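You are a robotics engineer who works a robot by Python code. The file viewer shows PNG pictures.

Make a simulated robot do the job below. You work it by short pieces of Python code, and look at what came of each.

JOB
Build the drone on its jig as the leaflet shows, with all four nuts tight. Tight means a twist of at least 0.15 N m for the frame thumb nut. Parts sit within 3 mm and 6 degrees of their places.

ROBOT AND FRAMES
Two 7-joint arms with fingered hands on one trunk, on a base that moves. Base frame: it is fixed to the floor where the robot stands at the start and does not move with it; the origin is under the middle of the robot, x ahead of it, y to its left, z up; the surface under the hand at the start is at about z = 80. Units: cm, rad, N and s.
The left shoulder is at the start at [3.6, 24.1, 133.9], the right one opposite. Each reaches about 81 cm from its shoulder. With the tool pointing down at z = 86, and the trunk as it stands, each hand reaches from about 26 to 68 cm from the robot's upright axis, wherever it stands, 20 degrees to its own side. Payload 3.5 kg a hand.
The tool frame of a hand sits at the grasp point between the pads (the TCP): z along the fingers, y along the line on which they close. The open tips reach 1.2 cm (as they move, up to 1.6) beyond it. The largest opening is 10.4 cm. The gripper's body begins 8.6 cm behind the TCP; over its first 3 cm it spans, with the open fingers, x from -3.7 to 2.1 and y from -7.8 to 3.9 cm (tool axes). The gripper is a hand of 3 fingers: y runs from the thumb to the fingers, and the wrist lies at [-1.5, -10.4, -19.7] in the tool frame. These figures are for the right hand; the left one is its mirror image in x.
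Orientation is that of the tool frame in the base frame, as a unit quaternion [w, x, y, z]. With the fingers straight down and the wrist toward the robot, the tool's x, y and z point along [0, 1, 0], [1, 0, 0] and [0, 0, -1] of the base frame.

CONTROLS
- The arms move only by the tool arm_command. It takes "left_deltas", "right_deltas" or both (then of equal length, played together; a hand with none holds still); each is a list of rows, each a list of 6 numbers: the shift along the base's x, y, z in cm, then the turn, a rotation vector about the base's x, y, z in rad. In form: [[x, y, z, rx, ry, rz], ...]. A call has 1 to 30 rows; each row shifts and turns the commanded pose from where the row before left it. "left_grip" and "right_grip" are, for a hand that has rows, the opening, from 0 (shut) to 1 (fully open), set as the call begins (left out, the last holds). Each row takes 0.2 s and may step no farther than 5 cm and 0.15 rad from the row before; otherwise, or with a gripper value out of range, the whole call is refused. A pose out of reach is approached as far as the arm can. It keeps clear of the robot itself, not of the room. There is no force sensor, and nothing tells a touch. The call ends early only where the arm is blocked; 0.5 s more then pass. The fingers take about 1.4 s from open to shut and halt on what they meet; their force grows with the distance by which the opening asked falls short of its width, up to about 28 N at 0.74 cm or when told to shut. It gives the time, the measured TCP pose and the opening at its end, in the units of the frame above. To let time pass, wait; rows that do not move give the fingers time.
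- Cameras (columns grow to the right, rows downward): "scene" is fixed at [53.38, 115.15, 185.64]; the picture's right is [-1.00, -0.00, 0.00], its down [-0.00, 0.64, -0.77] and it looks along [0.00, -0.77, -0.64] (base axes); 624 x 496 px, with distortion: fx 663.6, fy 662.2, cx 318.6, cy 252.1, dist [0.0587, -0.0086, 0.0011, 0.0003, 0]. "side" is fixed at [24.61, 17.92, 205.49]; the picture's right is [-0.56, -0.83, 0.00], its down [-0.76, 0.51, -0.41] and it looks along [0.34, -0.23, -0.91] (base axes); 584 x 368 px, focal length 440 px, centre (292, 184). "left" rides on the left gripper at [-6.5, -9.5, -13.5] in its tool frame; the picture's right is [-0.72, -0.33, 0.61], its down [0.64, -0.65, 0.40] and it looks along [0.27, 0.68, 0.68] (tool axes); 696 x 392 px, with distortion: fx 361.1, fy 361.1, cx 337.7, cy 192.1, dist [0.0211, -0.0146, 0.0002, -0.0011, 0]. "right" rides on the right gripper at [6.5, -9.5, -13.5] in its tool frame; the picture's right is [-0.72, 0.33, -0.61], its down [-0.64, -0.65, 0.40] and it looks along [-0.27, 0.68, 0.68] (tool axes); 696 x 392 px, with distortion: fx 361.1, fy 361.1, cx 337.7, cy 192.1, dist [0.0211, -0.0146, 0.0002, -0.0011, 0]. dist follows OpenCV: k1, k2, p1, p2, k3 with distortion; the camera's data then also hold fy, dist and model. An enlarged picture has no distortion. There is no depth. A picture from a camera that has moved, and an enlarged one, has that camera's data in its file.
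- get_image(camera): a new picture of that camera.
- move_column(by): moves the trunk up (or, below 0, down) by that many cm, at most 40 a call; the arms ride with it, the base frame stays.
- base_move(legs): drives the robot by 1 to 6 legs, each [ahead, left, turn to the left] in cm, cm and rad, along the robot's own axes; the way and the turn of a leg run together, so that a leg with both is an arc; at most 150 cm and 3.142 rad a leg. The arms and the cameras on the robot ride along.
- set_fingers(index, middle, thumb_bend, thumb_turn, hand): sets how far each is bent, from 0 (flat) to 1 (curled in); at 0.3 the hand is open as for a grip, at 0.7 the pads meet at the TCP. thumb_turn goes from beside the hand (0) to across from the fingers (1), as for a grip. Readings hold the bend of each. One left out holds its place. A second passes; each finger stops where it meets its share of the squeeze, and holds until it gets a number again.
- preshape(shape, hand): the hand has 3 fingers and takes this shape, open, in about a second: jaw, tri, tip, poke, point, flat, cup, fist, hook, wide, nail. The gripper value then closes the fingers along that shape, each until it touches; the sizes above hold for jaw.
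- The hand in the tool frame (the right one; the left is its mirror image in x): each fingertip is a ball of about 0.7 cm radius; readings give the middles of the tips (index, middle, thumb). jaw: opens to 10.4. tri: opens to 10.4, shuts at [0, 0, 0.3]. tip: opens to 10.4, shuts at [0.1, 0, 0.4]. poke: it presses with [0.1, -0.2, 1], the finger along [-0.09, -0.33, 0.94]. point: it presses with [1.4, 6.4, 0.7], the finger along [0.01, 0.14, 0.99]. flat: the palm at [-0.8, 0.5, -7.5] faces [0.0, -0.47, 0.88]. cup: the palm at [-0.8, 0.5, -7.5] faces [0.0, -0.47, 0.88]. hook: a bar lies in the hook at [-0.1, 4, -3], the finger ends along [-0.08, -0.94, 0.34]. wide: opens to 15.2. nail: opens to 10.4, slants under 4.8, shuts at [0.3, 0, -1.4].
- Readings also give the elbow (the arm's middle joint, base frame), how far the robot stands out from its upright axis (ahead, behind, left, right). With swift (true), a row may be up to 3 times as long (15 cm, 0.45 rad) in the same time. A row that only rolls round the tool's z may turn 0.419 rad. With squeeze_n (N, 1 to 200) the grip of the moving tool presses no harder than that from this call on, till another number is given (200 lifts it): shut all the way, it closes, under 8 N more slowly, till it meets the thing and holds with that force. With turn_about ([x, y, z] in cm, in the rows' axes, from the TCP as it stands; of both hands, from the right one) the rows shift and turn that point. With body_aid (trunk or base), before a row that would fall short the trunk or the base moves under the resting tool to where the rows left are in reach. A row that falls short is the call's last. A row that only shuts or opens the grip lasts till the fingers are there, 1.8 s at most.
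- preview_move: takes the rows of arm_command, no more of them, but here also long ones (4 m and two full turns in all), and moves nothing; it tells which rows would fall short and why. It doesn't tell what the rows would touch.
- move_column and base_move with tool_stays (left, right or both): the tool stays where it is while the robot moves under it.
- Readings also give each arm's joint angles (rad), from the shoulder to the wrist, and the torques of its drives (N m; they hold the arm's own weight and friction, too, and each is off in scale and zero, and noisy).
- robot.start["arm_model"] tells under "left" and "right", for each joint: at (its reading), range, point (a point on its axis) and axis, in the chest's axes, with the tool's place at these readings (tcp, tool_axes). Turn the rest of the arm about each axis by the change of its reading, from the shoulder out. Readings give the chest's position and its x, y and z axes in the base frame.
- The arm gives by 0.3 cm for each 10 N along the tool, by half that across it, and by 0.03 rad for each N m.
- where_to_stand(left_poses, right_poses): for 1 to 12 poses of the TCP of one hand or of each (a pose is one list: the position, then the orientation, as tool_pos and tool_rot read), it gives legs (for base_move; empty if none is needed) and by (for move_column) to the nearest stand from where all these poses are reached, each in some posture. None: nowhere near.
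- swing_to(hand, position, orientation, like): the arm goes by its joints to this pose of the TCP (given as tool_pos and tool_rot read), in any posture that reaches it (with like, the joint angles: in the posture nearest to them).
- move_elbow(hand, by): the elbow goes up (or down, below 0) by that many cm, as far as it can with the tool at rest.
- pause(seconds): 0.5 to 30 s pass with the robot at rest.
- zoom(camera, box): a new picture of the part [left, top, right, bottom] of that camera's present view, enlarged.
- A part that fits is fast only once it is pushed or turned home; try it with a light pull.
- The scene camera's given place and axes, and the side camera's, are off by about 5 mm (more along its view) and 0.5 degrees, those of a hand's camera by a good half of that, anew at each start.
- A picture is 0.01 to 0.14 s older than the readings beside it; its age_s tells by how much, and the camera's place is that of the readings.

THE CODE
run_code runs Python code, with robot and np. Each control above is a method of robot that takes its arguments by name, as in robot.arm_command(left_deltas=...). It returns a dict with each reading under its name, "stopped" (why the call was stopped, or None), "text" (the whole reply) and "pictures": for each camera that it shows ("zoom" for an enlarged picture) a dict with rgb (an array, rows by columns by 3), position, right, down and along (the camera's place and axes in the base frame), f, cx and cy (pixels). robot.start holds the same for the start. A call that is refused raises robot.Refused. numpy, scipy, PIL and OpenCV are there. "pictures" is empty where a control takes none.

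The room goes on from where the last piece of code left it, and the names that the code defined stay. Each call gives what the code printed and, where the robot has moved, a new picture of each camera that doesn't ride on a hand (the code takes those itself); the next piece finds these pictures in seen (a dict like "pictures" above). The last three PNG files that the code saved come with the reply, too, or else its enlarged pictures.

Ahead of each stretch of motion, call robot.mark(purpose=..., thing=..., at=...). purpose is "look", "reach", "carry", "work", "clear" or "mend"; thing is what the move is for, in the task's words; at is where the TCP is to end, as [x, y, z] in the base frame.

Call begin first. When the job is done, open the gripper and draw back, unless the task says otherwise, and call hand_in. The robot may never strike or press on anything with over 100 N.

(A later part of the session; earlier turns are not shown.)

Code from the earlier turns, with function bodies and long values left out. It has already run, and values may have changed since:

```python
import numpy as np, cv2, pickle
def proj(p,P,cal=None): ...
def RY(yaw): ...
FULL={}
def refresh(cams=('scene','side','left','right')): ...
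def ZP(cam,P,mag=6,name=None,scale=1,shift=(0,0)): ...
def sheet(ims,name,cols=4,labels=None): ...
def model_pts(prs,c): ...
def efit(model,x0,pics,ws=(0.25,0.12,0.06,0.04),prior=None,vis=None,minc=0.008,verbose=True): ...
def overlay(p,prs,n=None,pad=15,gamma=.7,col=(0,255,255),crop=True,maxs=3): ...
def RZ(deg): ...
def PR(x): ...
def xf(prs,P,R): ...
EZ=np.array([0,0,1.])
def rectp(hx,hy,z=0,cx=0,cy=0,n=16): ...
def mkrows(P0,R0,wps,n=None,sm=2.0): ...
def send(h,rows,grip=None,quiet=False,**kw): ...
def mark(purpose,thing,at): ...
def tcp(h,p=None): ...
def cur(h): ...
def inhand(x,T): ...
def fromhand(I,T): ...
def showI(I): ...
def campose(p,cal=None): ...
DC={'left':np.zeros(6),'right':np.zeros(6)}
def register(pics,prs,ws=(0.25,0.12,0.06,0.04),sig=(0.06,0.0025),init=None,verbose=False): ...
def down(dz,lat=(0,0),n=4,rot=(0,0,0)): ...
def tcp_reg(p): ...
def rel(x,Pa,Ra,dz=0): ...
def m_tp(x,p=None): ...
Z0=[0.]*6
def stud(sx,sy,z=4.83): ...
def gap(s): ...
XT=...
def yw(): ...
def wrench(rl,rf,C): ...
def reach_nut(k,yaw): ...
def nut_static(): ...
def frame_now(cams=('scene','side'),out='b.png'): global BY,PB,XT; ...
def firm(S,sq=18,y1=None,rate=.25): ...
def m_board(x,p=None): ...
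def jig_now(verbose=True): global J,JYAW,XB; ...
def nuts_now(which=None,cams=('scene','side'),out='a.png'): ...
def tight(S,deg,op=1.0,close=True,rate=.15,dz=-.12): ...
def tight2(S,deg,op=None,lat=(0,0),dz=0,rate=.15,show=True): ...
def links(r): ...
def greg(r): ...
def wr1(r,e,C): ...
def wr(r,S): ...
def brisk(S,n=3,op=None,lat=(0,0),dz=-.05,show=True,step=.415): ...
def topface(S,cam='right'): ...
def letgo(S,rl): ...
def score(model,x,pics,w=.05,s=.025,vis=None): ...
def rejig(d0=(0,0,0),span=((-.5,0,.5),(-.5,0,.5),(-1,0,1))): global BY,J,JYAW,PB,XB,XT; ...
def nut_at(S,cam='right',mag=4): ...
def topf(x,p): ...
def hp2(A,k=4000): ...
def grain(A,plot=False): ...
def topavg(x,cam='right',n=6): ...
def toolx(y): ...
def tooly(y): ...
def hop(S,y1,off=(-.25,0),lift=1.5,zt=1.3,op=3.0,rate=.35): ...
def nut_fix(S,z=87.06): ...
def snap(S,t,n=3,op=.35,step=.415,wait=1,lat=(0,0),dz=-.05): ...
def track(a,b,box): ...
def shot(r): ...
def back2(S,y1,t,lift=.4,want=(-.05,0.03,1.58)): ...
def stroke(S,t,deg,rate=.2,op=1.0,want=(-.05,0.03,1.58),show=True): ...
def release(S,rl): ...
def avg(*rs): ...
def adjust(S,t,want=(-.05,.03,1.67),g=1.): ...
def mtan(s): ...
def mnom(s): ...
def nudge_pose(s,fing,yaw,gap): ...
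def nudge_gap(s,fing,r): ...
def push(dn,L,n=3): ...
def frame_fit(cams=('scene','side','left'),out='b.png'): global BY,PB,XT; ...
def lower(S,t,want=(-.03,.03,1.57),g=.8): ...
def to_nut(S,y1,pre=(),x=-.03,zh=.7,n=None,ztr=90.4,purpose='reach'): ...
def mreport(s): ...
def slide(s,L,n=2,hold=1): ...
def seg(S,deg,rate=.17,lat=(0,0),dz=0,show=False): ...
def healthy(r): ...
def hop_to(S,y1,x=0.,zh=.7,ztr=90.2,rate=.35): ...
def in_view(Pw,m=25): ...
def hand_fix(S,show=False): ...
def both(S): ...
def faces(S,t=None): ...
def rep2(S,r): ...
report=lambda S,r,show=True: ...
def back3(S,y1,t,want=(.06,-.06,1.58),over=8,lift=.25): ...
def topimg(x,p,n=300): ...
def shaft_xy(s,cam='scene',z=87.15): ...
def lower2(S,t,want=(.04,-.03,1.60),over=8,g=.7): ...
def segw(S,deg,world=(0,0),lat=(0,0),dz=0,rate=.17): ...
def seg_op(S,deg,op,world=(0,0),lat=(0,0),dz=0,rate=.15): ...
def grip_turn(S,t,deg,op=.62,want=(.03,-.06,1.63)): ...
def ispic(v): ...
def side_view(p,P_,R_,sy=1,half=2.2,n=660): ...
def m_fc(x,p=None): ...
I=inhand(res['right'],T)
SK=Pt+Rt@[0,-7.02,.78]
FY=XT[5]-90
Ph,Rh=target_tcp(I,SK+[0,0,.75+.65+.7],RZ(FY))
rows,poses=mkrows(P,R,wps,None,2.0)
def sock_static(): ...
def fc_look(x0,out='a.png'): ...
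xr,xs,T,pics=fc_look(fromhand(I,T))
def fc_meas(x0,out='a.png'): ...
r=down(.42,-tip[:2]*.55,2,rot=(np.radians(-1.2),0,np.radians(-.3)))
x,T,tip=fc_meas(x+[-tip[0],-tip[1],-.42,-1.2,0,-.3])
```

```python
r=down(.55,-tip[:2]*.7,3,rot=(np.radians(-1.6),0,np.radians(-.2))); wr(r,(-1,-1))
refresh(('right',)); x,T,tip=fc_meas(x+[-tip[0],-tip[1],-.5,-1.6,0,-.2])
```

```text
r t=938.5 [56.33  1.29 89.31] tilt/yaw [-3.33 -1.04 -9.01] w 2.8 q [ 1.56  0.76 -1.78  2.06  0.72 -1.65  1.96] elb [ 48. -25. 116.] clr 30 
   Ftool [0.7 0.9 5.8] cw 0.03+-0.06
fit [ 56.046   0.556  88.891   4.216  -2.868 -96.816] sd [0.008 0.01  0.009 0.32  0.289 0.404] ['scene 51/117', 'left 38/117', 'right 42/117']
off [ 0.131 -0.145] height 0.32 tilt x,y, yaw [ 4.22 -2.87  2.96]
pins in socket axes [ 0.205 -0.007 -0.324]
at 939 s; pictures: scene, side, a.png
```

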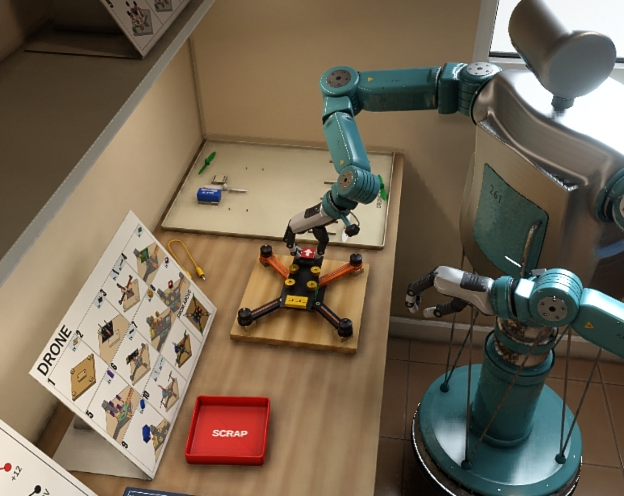

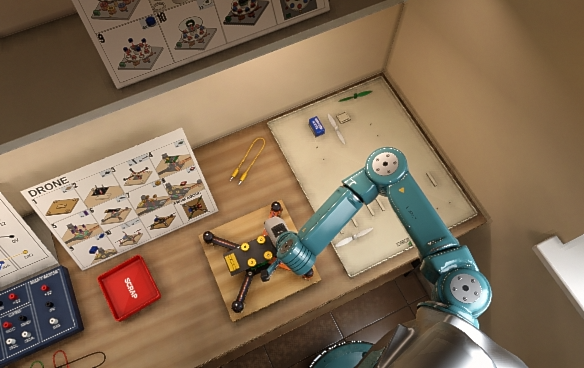

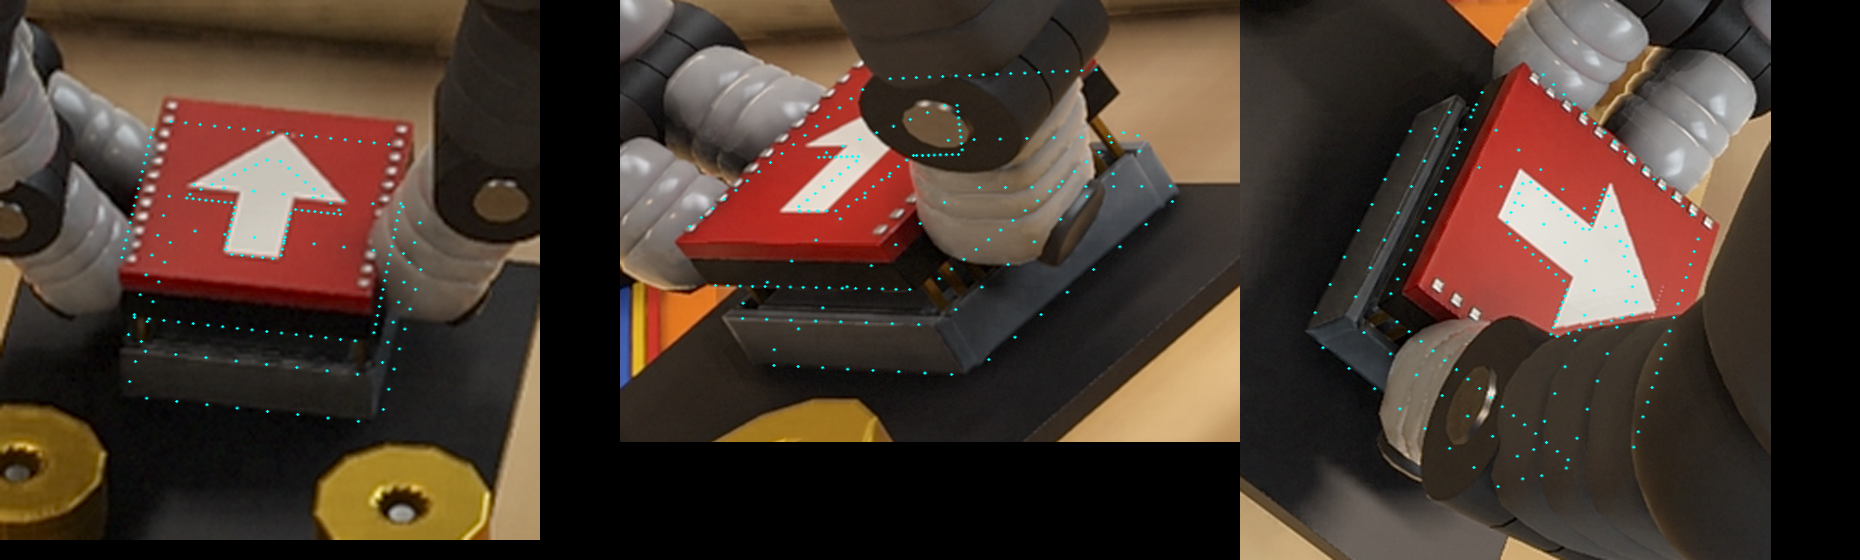

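```python
def fc_multi(x0,tilts=(-10,-6,-2),dzs=(0,.2),dys=(0,)):
    refresh(('scene','left','right')); C=np.array(x0[:3])-[0,0,.7]; st=sock_static(); Pt,Rt=PR(XT); st=st+xf(rectp(1.62,1.64,0,0,-7.02,8),Pt,Rt); pics=[ZP('scene',C,6)]
    for c,m1,m2 in(('left',6,3.5),('right',2.4,1.3)):
        p=ZP(c,C,m1); ref=ZP(c,SK+Rt@[0,2.5,0],m2); DC[c]=register([ref,p],st,ws=(.2,.12,.06,.04),sig=(.08,.0025)); pics.append(p)
    cand=[]
    for a in tilts:
        for dz in dzs:
            for dy in dys:
                x=efit(m_fc,np.r_[x0[0],x0[1]+dy,x0[2]+dz,a,0,FY],pics,ws=(.2,.12,.06,.04),prior=[.2,.2,.2,4,3,2],verbose=False); cand.append((score(m_fc,x,pics,.05,.02),x))
    sc_,x=max(cand,key=lambda c:c[0]); print([round(c[0]) for c in cand],x.round(2)); Pp,Rp=PR(x)
    pins=[Pp+Rp@[a*1.27,b*1.32,-1.4] for a in(1,-1) for b in(1,-1)]
    print('pin tips in socket axes',[(Rt.T@(q-SK)).round(2).tolist() for q in pins])
    pl=[('seg',q,q+Rp@[0,0,.65],5) for q in pins]
    sheet([overlay(p,m_fc(x,p)+pl,(620,560),pad=40) for p in pics],'a.png',3); rel(x,SK+[0,0,.75],RZ(FY)); return x,tcp_reg(pics[-1]),pics
x,T,pics=fc_multi(np.r_[55.95,.7,89.0,0,0,FY],dys=(-.1,.1)); print(showI(inhand(x,T)))
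```

```text
[151, 103, 142, 171, 150, 101, 166, 171, 151, 104, 152, 170] [  55.94    0.76   89.22   -3.55    1.23 -100.11]
pin tips in socket axes [[1.31, -1.3, 0.07], [-1.33, -1.29, 0.09], [1.32, 1.23, -0.09], [-1.32, 1.25, -0.07]]
off [0.023 0.059] height 0.65 tilt x,y, yaw [-3.55  1.23 -0.34]
[ -0.625  -0.217   0.078  -0.716   1.933 -90.677]
at 939 s; pictures: a.png
```

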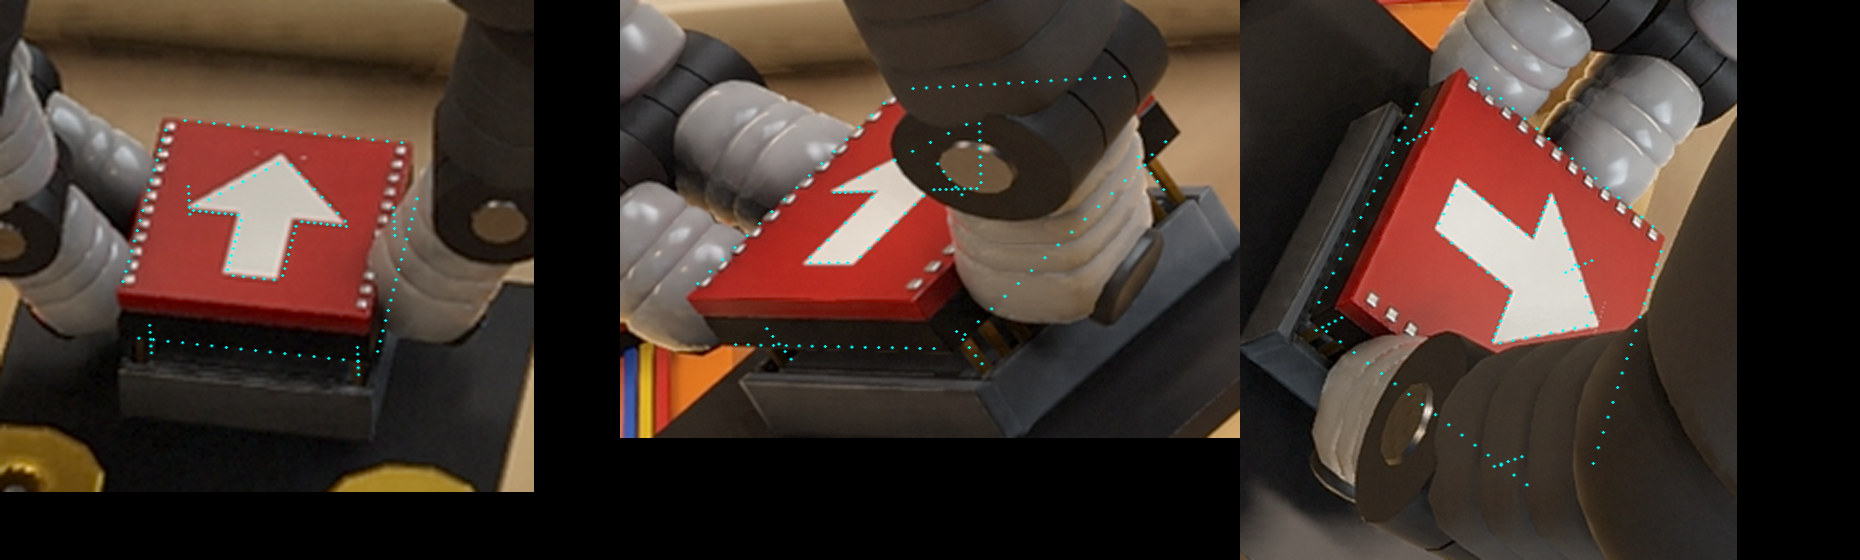

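```python
Pp,Rp=PR(x); g=lambda a,e=.5:(255*(a/255.)**e).astype(np.uint8)
def tight(cam,C,h,mag=6,n=520,e=.5):
    p=ZP(cam,C,mag); u=proj(p,C).astype(int); hh=int(h*p['f']/np.linalg.norm(C-p['position'])); a=p['rgb'][max(u[1]-hh,0):u[1]+hh,max(u[0]-hh,0):u[0]+hh]; s=n/max(a.shape[:2])
    return cv2.resize(g(a,e),None,fx=s,fy=s,interpolation=cv2.INTER_CUBIC)
fr=Pp+Rp@[1.35,-1.38,-1.3]; rr=Pp+Rp@[-1.35,-1.38,-1.3]; rl_=Pp+Rp@[-1.35,1.38,-1.3]
sheet([tight('left',fr,.9),tight('left',rr,.9),tight('right',rr,.9),tight('left',rl_,.9),tight('right',rl_,.9),tight('scene',(rr+rl_)/2,2)],'a.png',3)
```

```text
at 939 s; pictures: a.png
```

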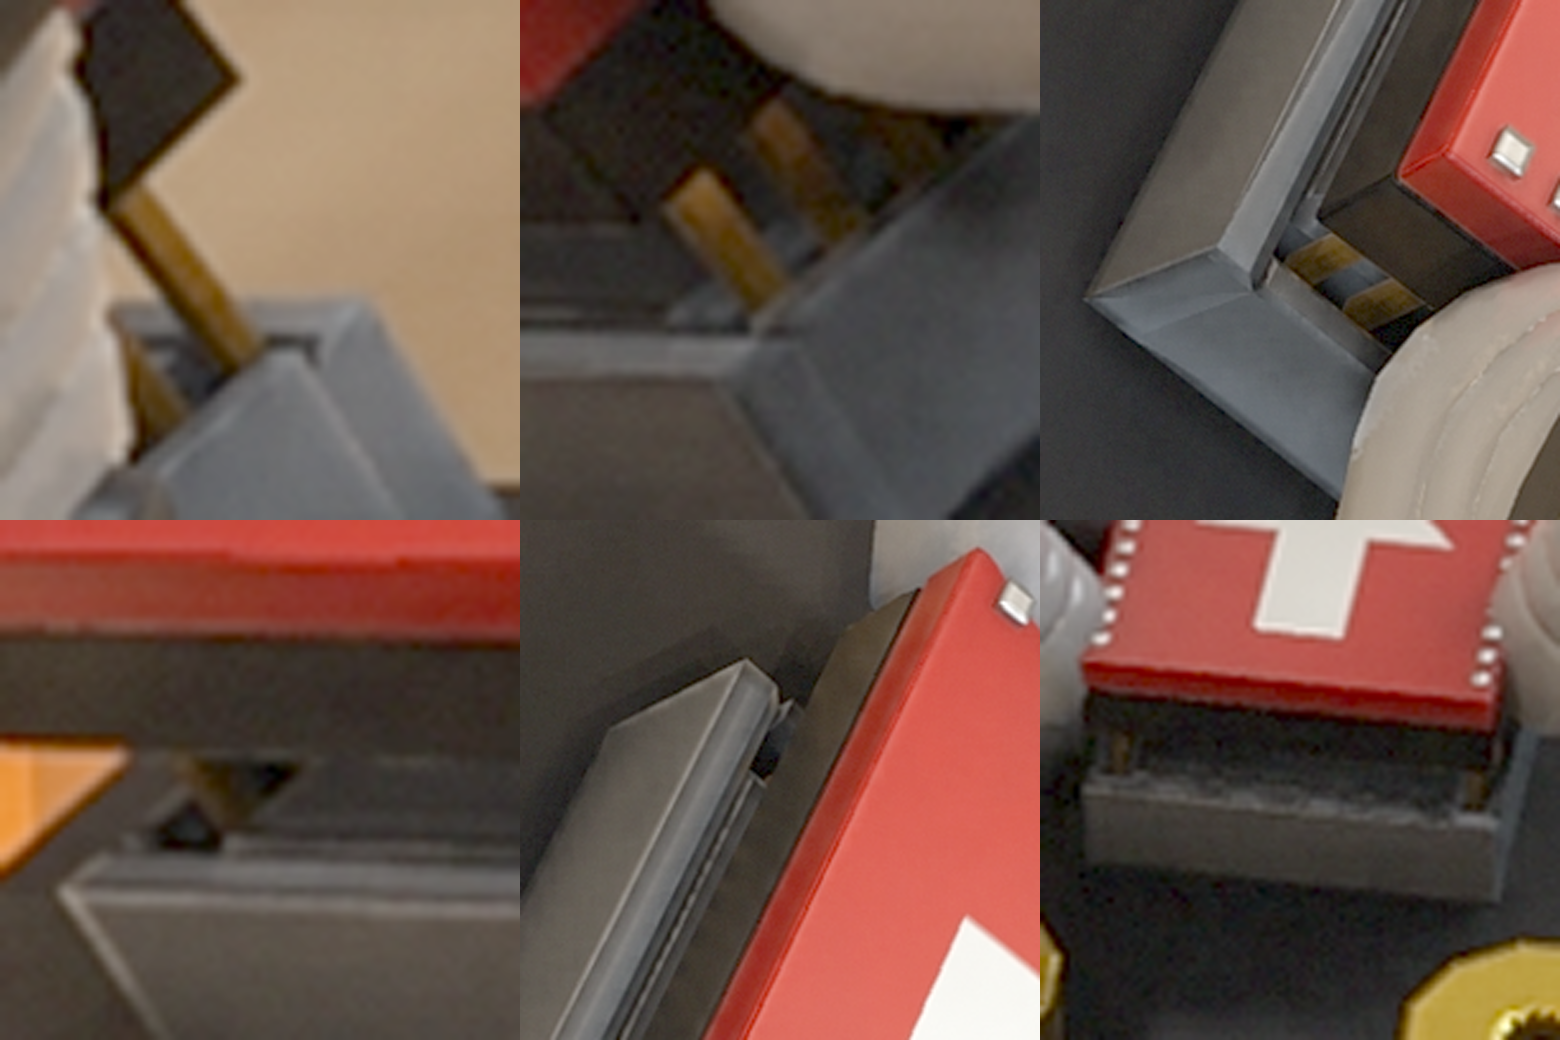

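```python
mark('work','flight controller',list(cur('right')[0]-[0,0,.6]))
r=down(.4,(-.03,0),3,rot=(np.radians(2.8),np.radians(-.6),0)); wr(r,(-1,-1)); print(r['right_fingertips'])
x,T,pics=fc_multi(x-[0,0,.3,0,0,0],tilts=(-7,-3,1),dzs=(-.15,0,.2)); print(showI(inhand(x,T)))
```

```text
r t=939.5 [56.28  1.39 89.06] tilt/yaw [-0.28 -1.44 -9.24] w 2.83 q [ 1.54  0.79 -1.78  2.08  0.68 -1.61  1.99] elb [ 48. -25. 115.] clr 29 
   Ftool [0.1 0.9 6.6] cw 0.15+-0.06
[[0.58, 1.79, 0.45], [-1.13, 1.8, 0.29], [-0.01, -2.41, 0.2]]
[120, 174, 174, 119, 159, 173, 109, 163, 110] [  55.98    0.87   89.05  -10.37    1.83 -100.76]
pin tips in socket axes [[1.33, -1.35, 0.09], [-1.31, -1.3, 0.08], [1.37, 1.15, -0.38], [-1.27, 1.2, -0.39]]
off [0.062 0.173] height 0.48 tilt x,y, yaw [-10.37   1.83  -0.98]
[ -0.557  -0.197  -0.032 -10.398   1.391 -91.07 ]
at 939 s; pictures: scene, side, a.png
```

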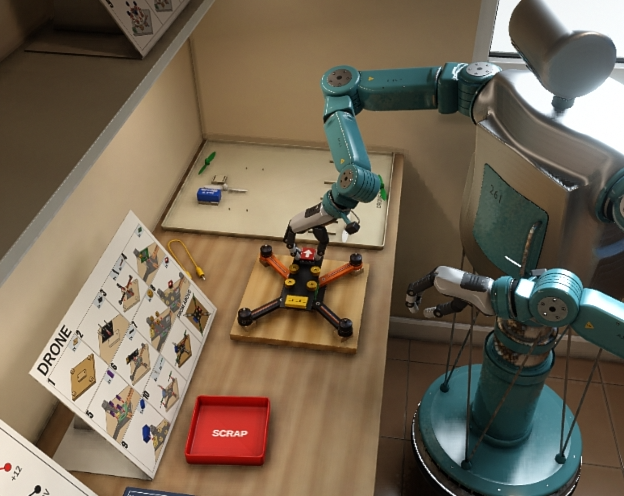

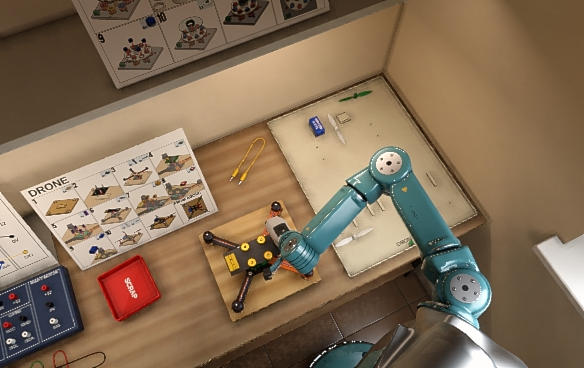

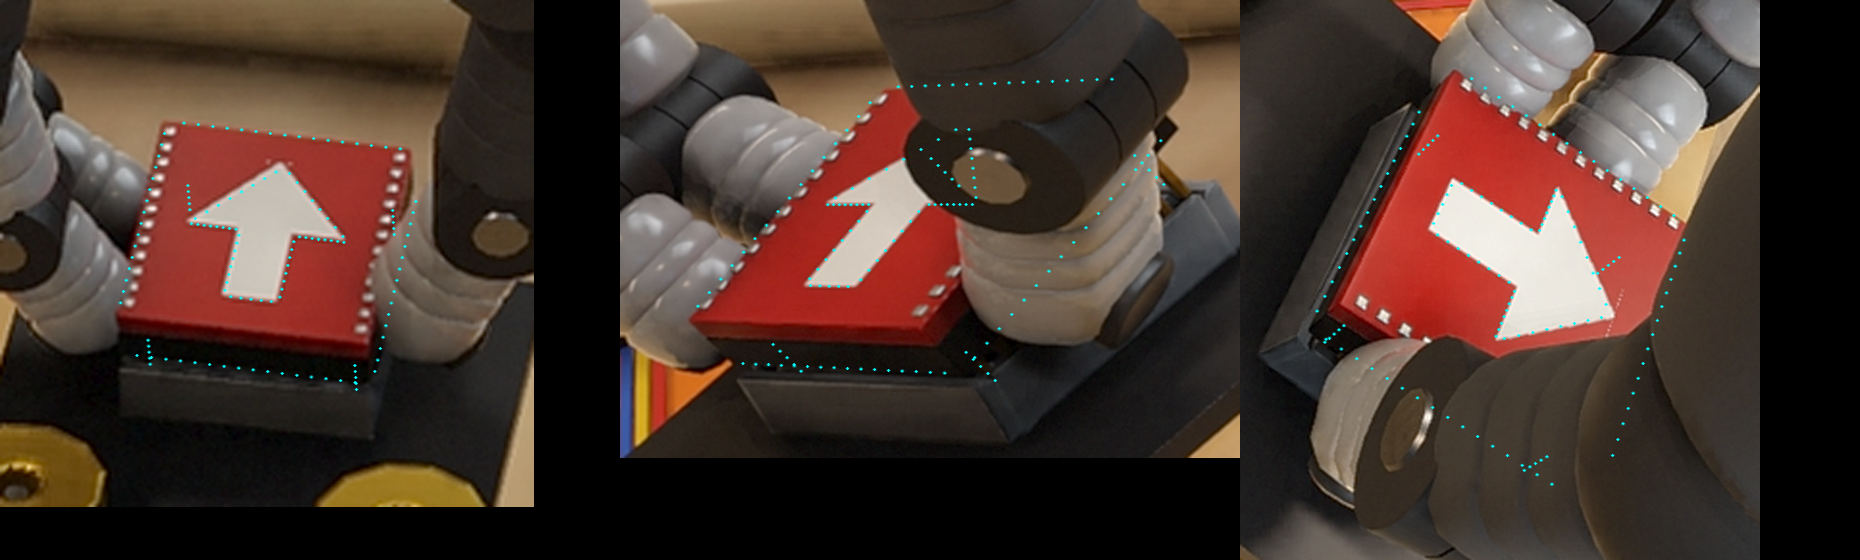

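```python
Pp,Rp=PR(x); Pt,Rt=PR(XT)
fr=Pp+Rp@[1.39,-1.36,-1.4]
p=ZP('left',fr,6); prs=[('seg',Pp+Rp@[b,-1.36,-1.4],Pp+Rp@[b,-1.36,-.75],8) for b in(1.397,1.143)]+xf(rectp(1.62,1.62,.78,0,-7.02,60),Pt,Rt)
def tight2(p,C,h,prs,n=700,e=.5):
    u=proj(p,C).astype(int); hh=int(h*p['f']/np.linalg.norm(C-p['position'])); a=p['rgb'][u[1]-hh:u[1]+hh,u[0]-hh:u[0]+hh]; s=n/(2*hh); a=cv2.resize(g(a,e),None,fx=s,fy=s,interpolation=cv2.INTER_CUBIC)
    if prs:
        X,_=model_pts(prs,campose(p)[1]); q=(proj(p,X)-(u-hh)+.5)*s
        for a_,b_ in q.astype(int): cv2.circle(a,(int(a_),int(b_)),2,(0,255,255),-1)
    return a
sheet([tight2(pics[1],fr,1.0,prs),tight2(pics[1],fr,1.0,None)],'a.png',2)
```

```text
at 939 s; pictures: a.png
```

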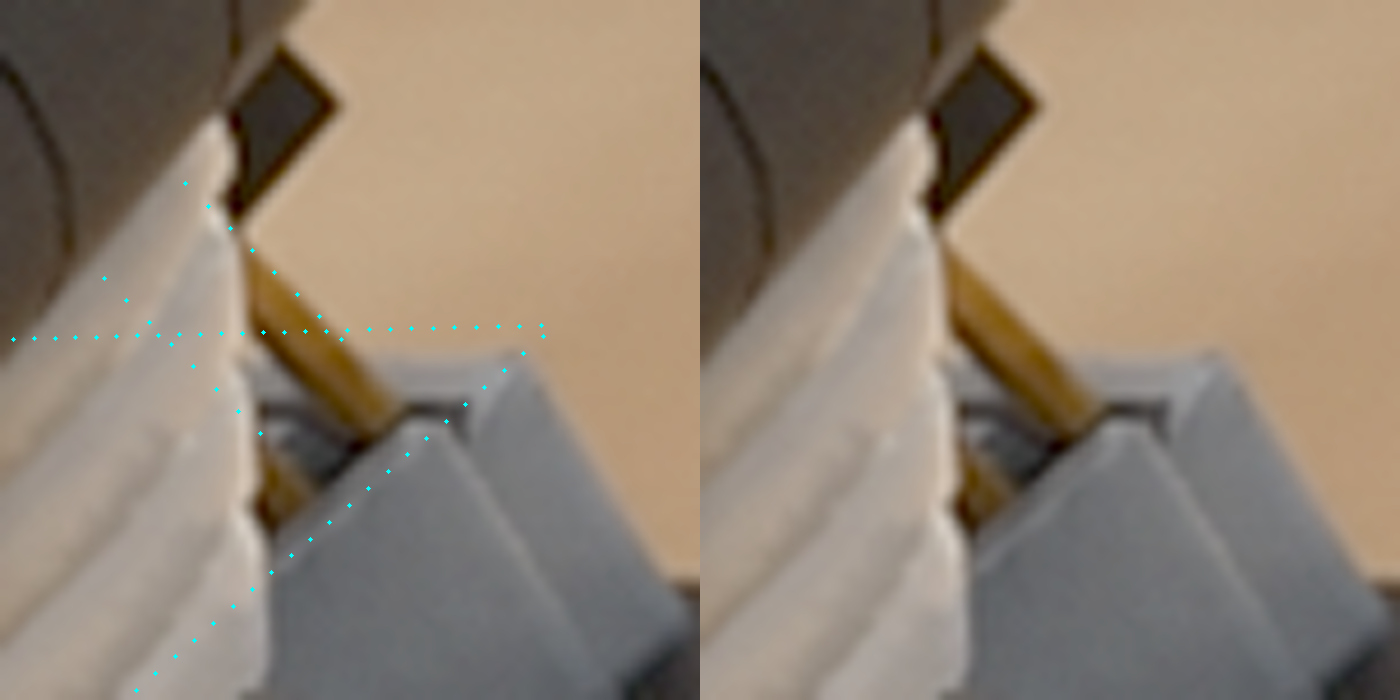

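```python
mark('mend','flight controller',list(cur('right')[0]+[0,0,.6]))
piv=Pp+Rp@[1.39,0,-1.55]-T[0]; ax=Rt[:,0]; a=np.radians(9.0); d=Rt@[0,.14,0]
rows=[[0,0,.5,0,0,0],[float(d[0]*.5),float(d[1]*.5),.08,*map(float,ax*a*.55)],[float(d[0]*.5),float(d[1]*.5),0,*map(float,ax*a*.45)]]
r=send('right',rows,turn_about=[float(v) for v in piv]); wr(r,(-1,-1))
x,T,pics=fc_multi(np.r_[x[0],x[1],89.35,0,0,FY],tilts=(-6,-2,2),dzs=(-.15,0,.2)); print(showI(inhand(x,T)))
```

```text
r t=940.4 [56.35  1.05 89.61] tilt/yaw [ 8.22 -2.95 -9.36] w 2.82 q [ 1.5   0.9  -1.76  2.17  0.59 -1.51  2.06] elb [ 47. -29. 115.] clr 29 
   Ftool [ 0.6  0.3 -0.2] cw -0.01+-0.07
[88, 109, 112, 108, 113, 180, 106, 114, 180] [  55.89    0.65   89.47    1.93    0.24 -100.41]
pin tips in socket axes [[1.27, -1.3, 0.2], [-1.37, -1.27, 0.23], [1.3, 1.24, 0.29], [-1.34, 1.27, 0.31]]
off [-0.029 -0.054] height 0.90 tilt x,y, yaw [ 1.93  0.24 -0.64]
[ -0.58   -0.233   0.035  -7.022   1.848 -90.949]
at 940 s; pictures: scene, side, a.png
```

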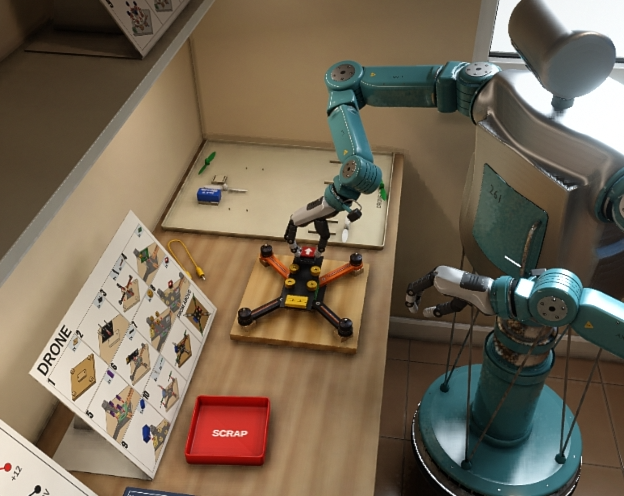

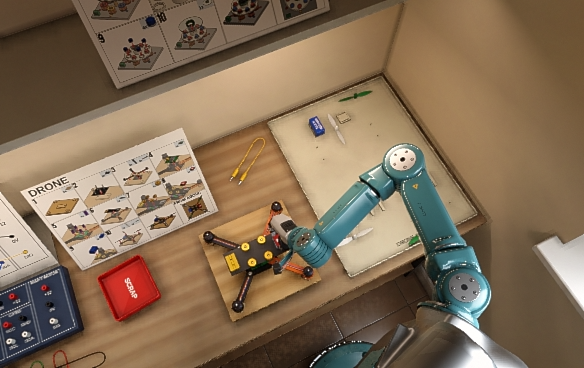

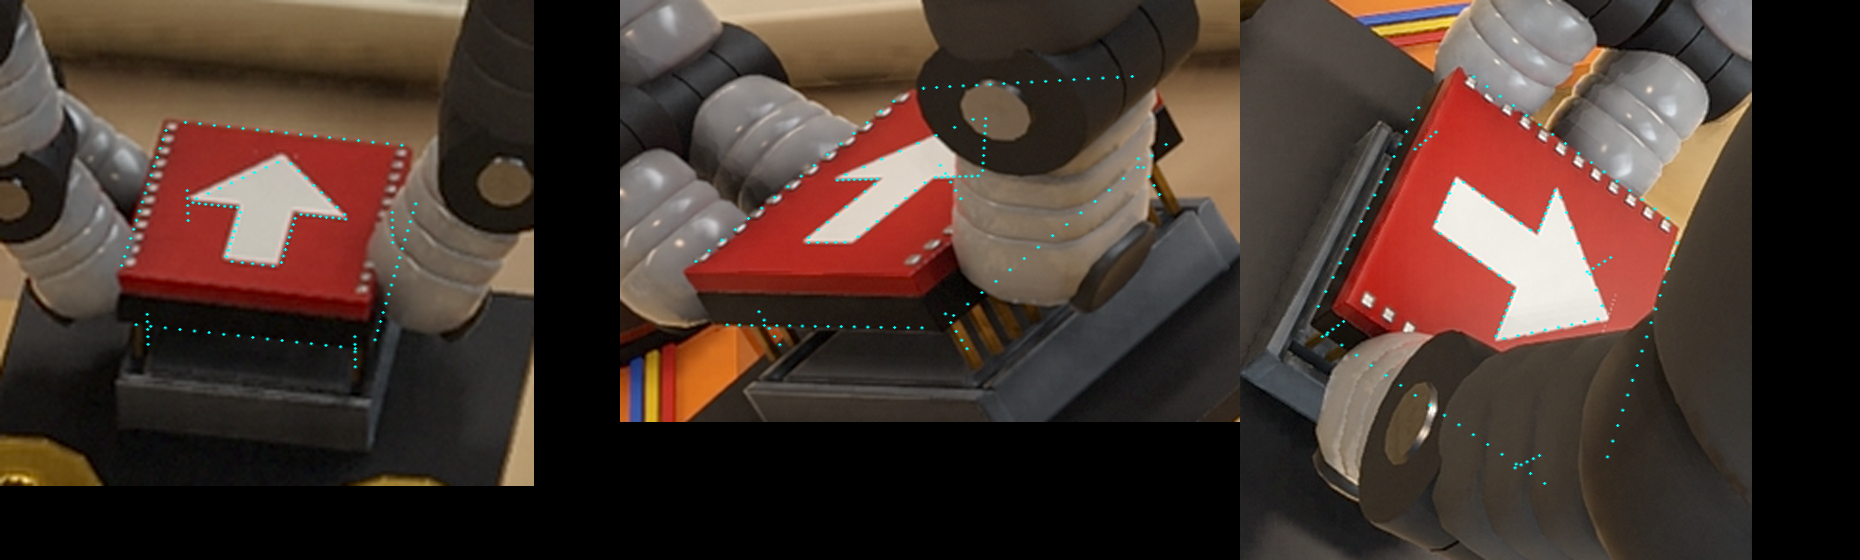

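```python
mark('work','flight controller',list(cur('right')[0]-[0,0,.9]))
d=Rt@[.06,.11,0]; Pp,Rp=PR(x); piv=Pp+Rp@[0,0,-1.55]-T[0]
rows=[[float(d[0]),float(d[1]),0,float(np.radians(-.8)),0,float(np.radians(.7))],[0,0,-.15,0,0,0],[0,0,-.25,0,0,0]]
r=send('right',rows,turn_about=[float(v) for v in piv]); wr(r,(-1,-1))
x,T,pics=fc_multi(np.r_[x[0]+d[0],x[1]+d[1],89.1,0,0,FY],tilts=(-5,-1,3),dzs=(-.1,.05,.2)); print(showI(inhand(x,T)))
```

```text
r t=941.2 [56.35  1.27 89.26] tilt/yaw [ 7.91 -2.89 -8.78] w 2.82 q [ 1.5   0.89 -1.76  2.16  0.59 -1.5   2.05] elb [ 47. -29. 115.] clr 29 
   Ftool [0.6 1.8 3.4] cw -0.07+-0.07
[103, 159, 133, 159, 159, 166, 132, 158, 161] [  55.94    0.86   89.29   -2.04    1.27 -100.13]
pin tips in socket axes [[1.29, -1.17, 0.1], [-1.35, -1.16, 0.14], [1.31, 1.36, 0.0], [-1.33, 1.38, 0.04]]
off [0.027 0.155] height 0.72 tilt x,y, yaw [-2.04  1.27 -0.36]
[ -0.55   -0.229  -0.036 -10.569   2.44  -91.07 ]
at 941 s; pictures: scene, side, a.png
```

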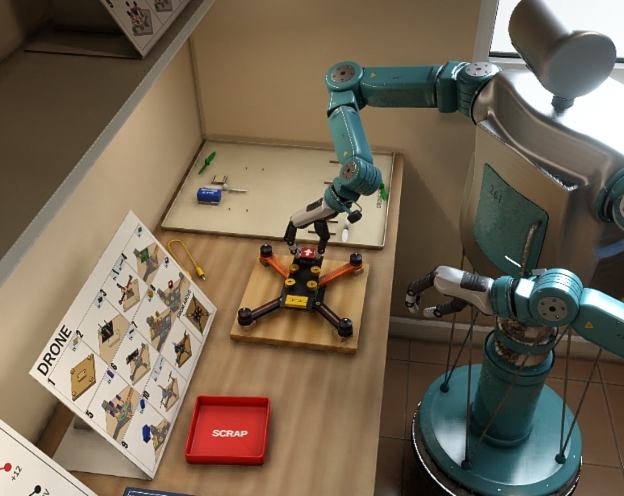

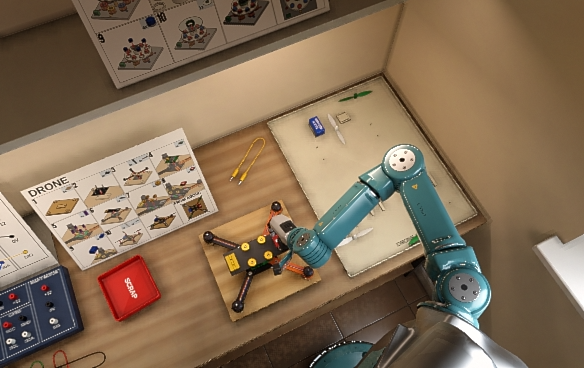

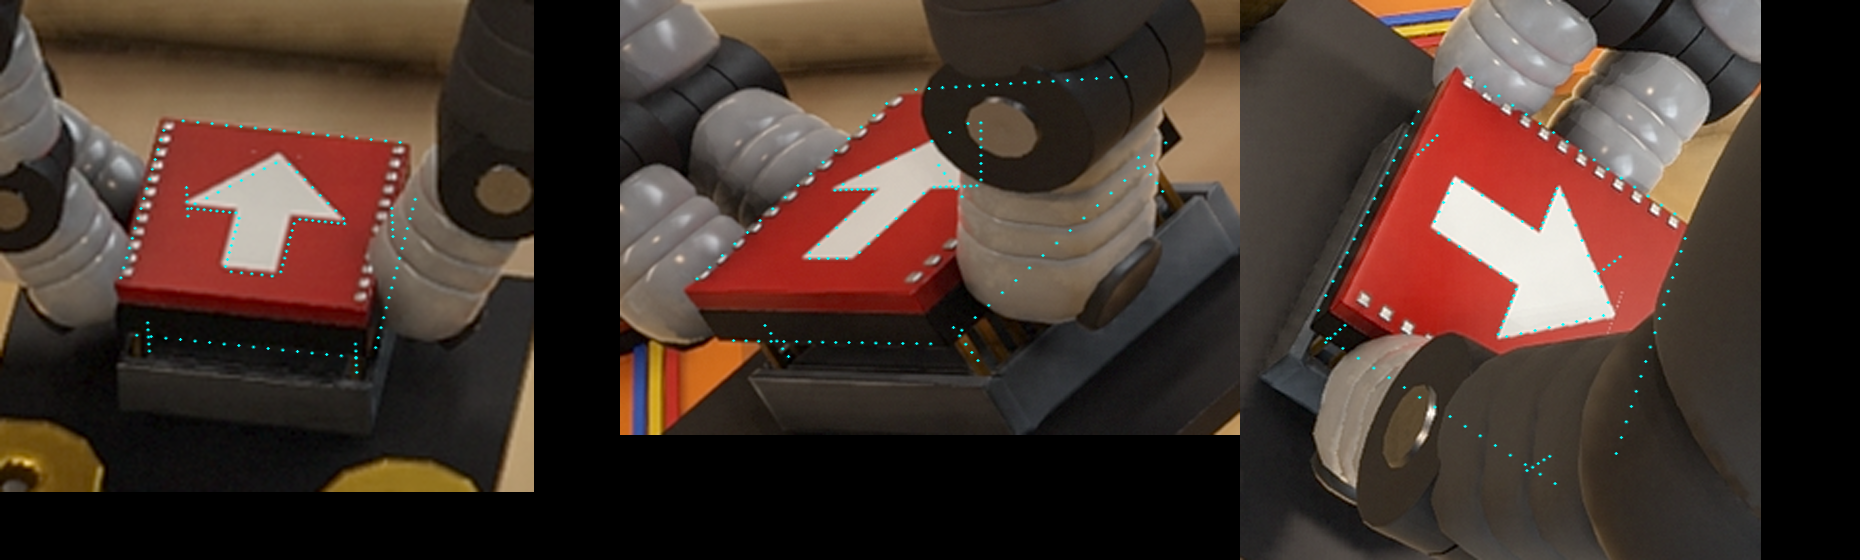

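```python
mark('clear','flight controller',list(cur('right')[0]+[0,0,1.8]))
r=send('right',[[0,0,.2,0,0,0]],quiet=True)
r=send('right',[Z0],grip=4.3/10.4,quiet=True); print(r['right_width'])
xc,T,pics=fc_multi(x,tilts=(-4,0),dzs=(0,.1))
```

```text
4.27
[168, 166, 170, 168] [ 56.02   0.87  89.29  -2.64   1.42 -99.67]
pin tips in socket axes [[1.37, -1.15, 0.11], [-1.27, -1.15, 0.15], [1.36, 1.39, -0.02], [-1.28, 1.38, 0.03]]
off [0.101 0.172] height 0.72 tilt x,y, yaw [-2.64  1.42  0.1 ]
at 943 s; pictures: scene, side, a.png
```

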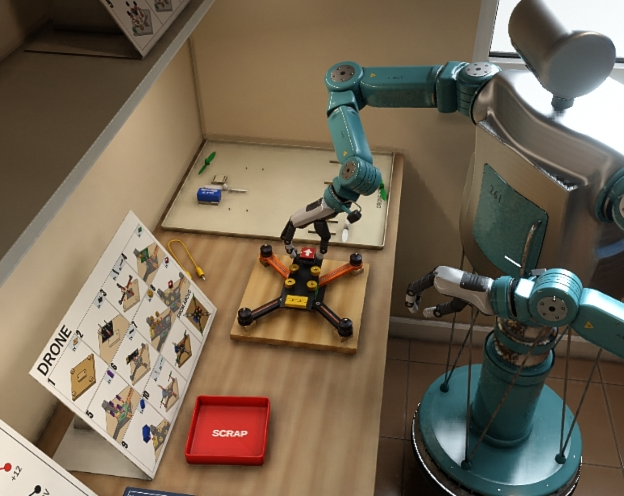

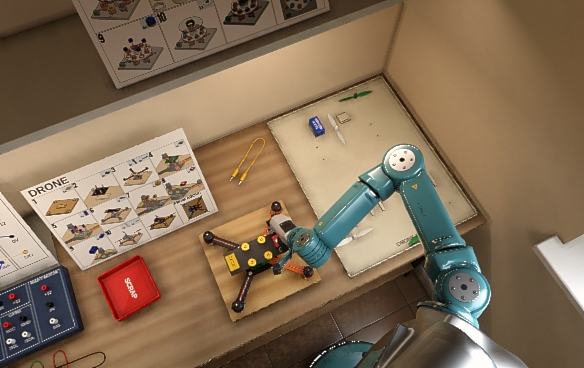

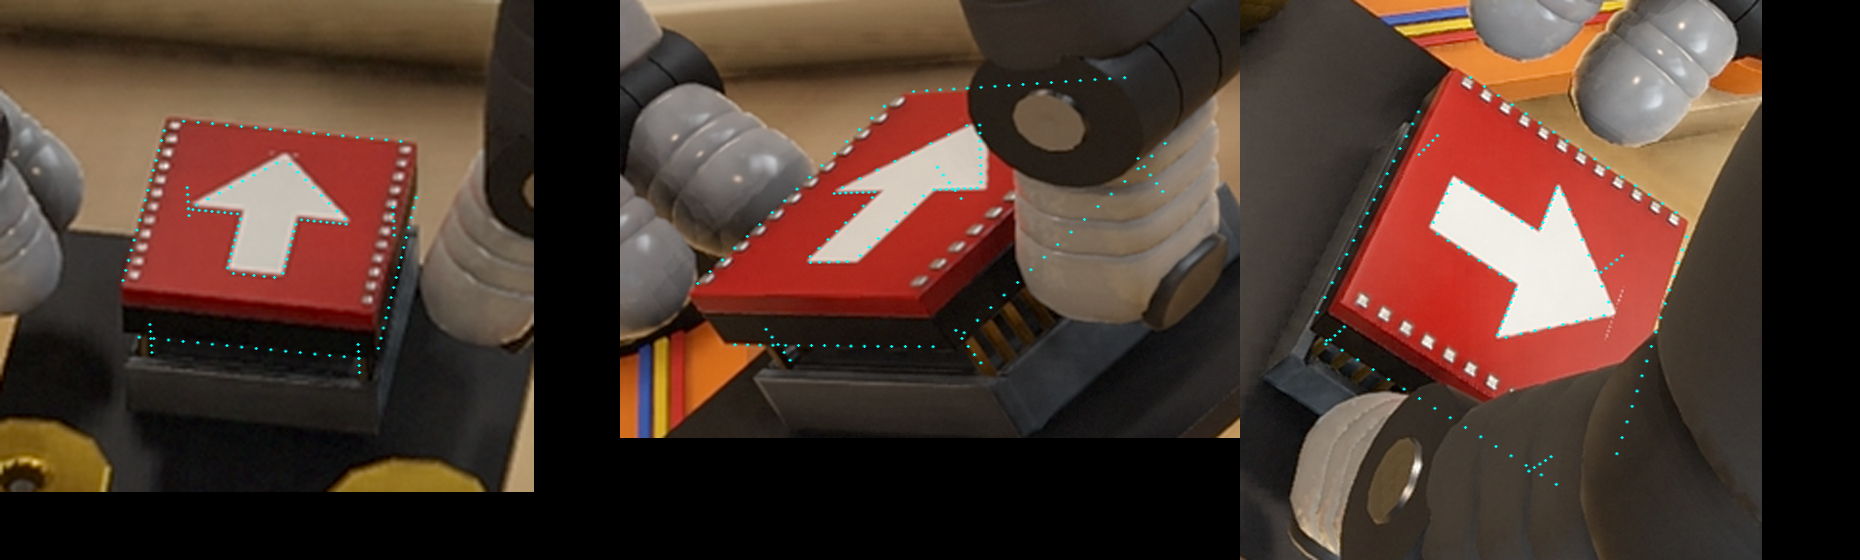

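```python
P,R=cur('right'); Rp_=RY(-9.5); Pf=np.r_[55.99,.85,90.85]-Rp_@[-.03,.1,0]
mark('reach','flight controller',list(Pf-[0,0,.5]))
rows,poses=mkrows(P,R,[(P+[0,0,1.5],R),(Pf+[0,0,.3],Rp_)],3,.5); r=send('right',rows,quiet=True)
r=send('right',[[0,0,-.1,0,0,0]]*3+[Z0],grip=0,squeeze_n=200); print(r['right_fingertips'])
xc,T,pics=fc_multi(xc,tilts=(-2,),dzs=(0,)); print('FC in tool',T[1].T@(xc[:3]-T[0]))
```

```text
r t=945.5 [55.98  0.8  90.61] tilt/yaw [-0.48  0.04 -9.49] w 1.27 q [ 1.56  0.82 -1.74  2.11  0.74 -1.63  1.96] elb [ 48. -26. 116.] clr 30 
[[0.61, 0.9, 0.46], [-1.15, 1.22, 0.4], [-0.01, -1.71, 0.26]]
[182] [ 55.93   0.89  89.3   -2.31  -0.28 -99.68]
pin tips in socket axes [[1.32, -1.13, 0.14], [-1.32, -1.14, 0.11], [1.32, 1.41, 0.05], [-1.32, 1.4, 0.01]]
off [0.014 0.19 ] height 0.73 tilt x,y, yaw [-2.31 -0.28  0.09]
FC in tool [0.051 0.143 1.49 ]
at 946 s; pictures: scene, side, a.png
```

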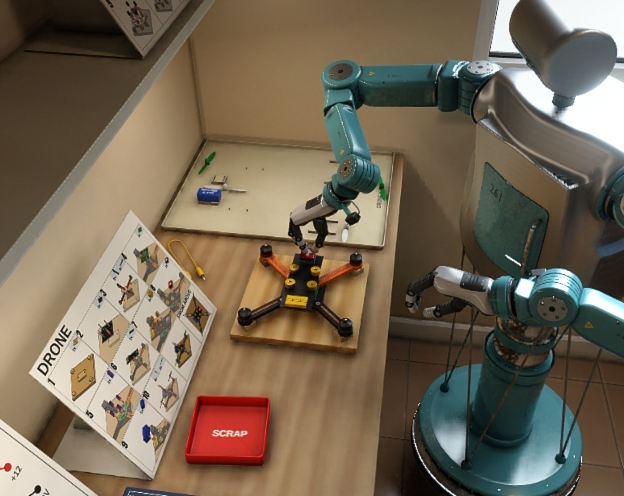

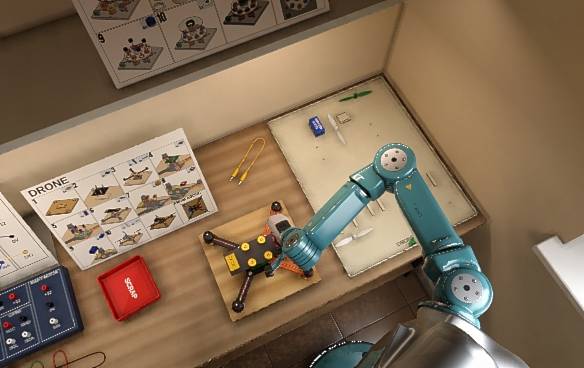

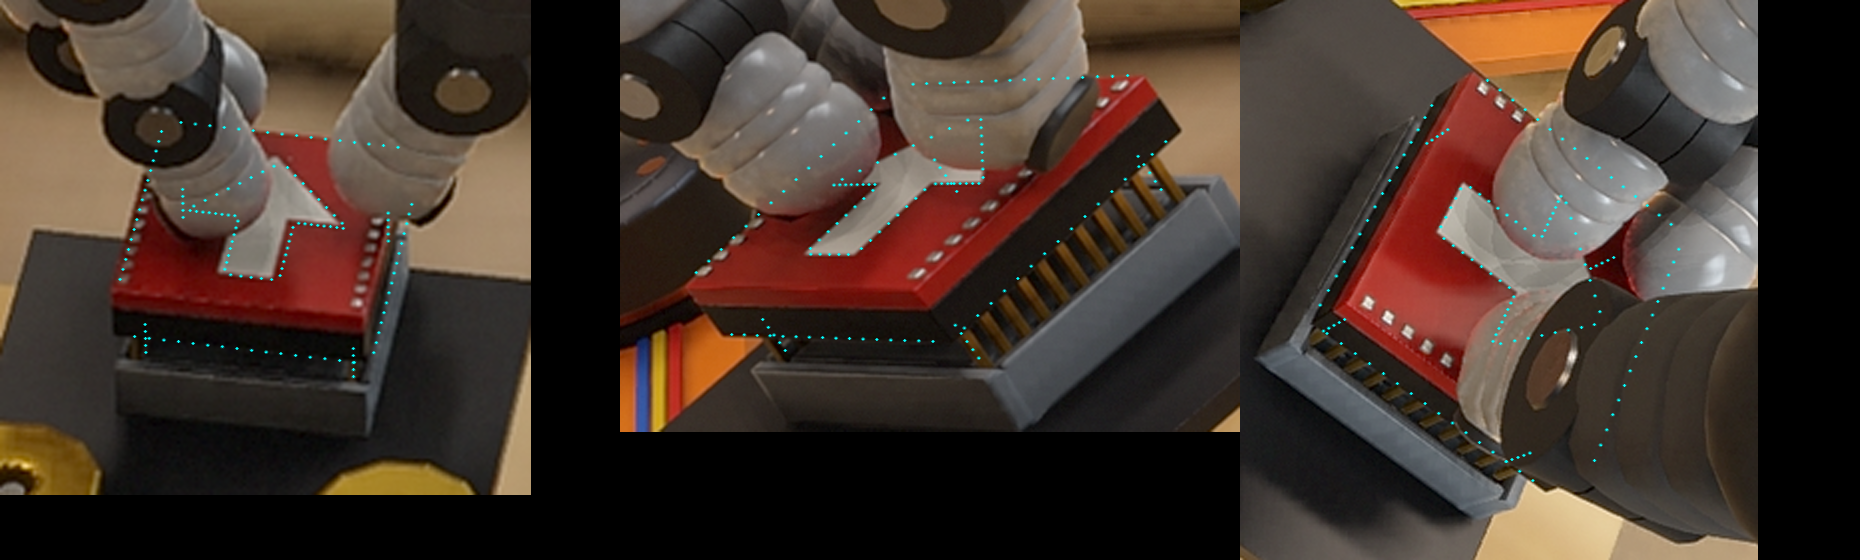

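```python
r=send('right',[[0,0,.5,0,0,0]],grip=0); print(r['right_fingertips'],r['right_bend'])
r=send('right',[Z0],grip=0); print(r['right_fingertips'],r['right_bend'])
xc,T,pics=fc_multi(xc,tilts=(-2,),dzs=(0,)); print('FC in tool',T[1].T@(xc[:3]-T[0]))
```

```text
r t=946.5 [55.77  0.81 91.26] tilt/yaw [-0.4   0.11 -9.49] w 0.0 q [ 1.57  0.82 -1.74  2.12  0.75 -1.64  1.96] elb [ 48. -26. 117.] clr 31 
[[0.6, 0.34, 0.32], [-1.1, 0.23, 0.38], [0.05, -0.59, 0.16]] [0.71, 0.71, 0.71, 1.0]
r t=947.2 [55.77  0.8  91.24] tilt/yaw [-0.48  0.04 -9.49] w 0.0 q [ 1.57  0.82 -1.74  2.12  0.75 -1.64  1.96] elb [ 48. -26. 117.] clr 31 
[[0.7, 0.17, 0.33], [-1.12, 0.01, 0.27], [-0.12, -0.14, 0.12]] [0.71, 0.72, 0.74, 1.0]
[189] [ 55.94   0.88  89.28  -1.45  -0.17 -99.66]
pin tips in socket axes [[1.32, -1.12, 0.1], [-1.32, -1.13, 0.07], [1.32, 1.41, 0.04], [-1.32, 1.41, 0.01]]
off [0.021 0.176] height 0.71 tilt x,y, yaw [-1.45 -0.17  0.11]
FC in tool [0.062 0.24  2.01 ]
at 947 s; pictures: scene, side, a.png
```

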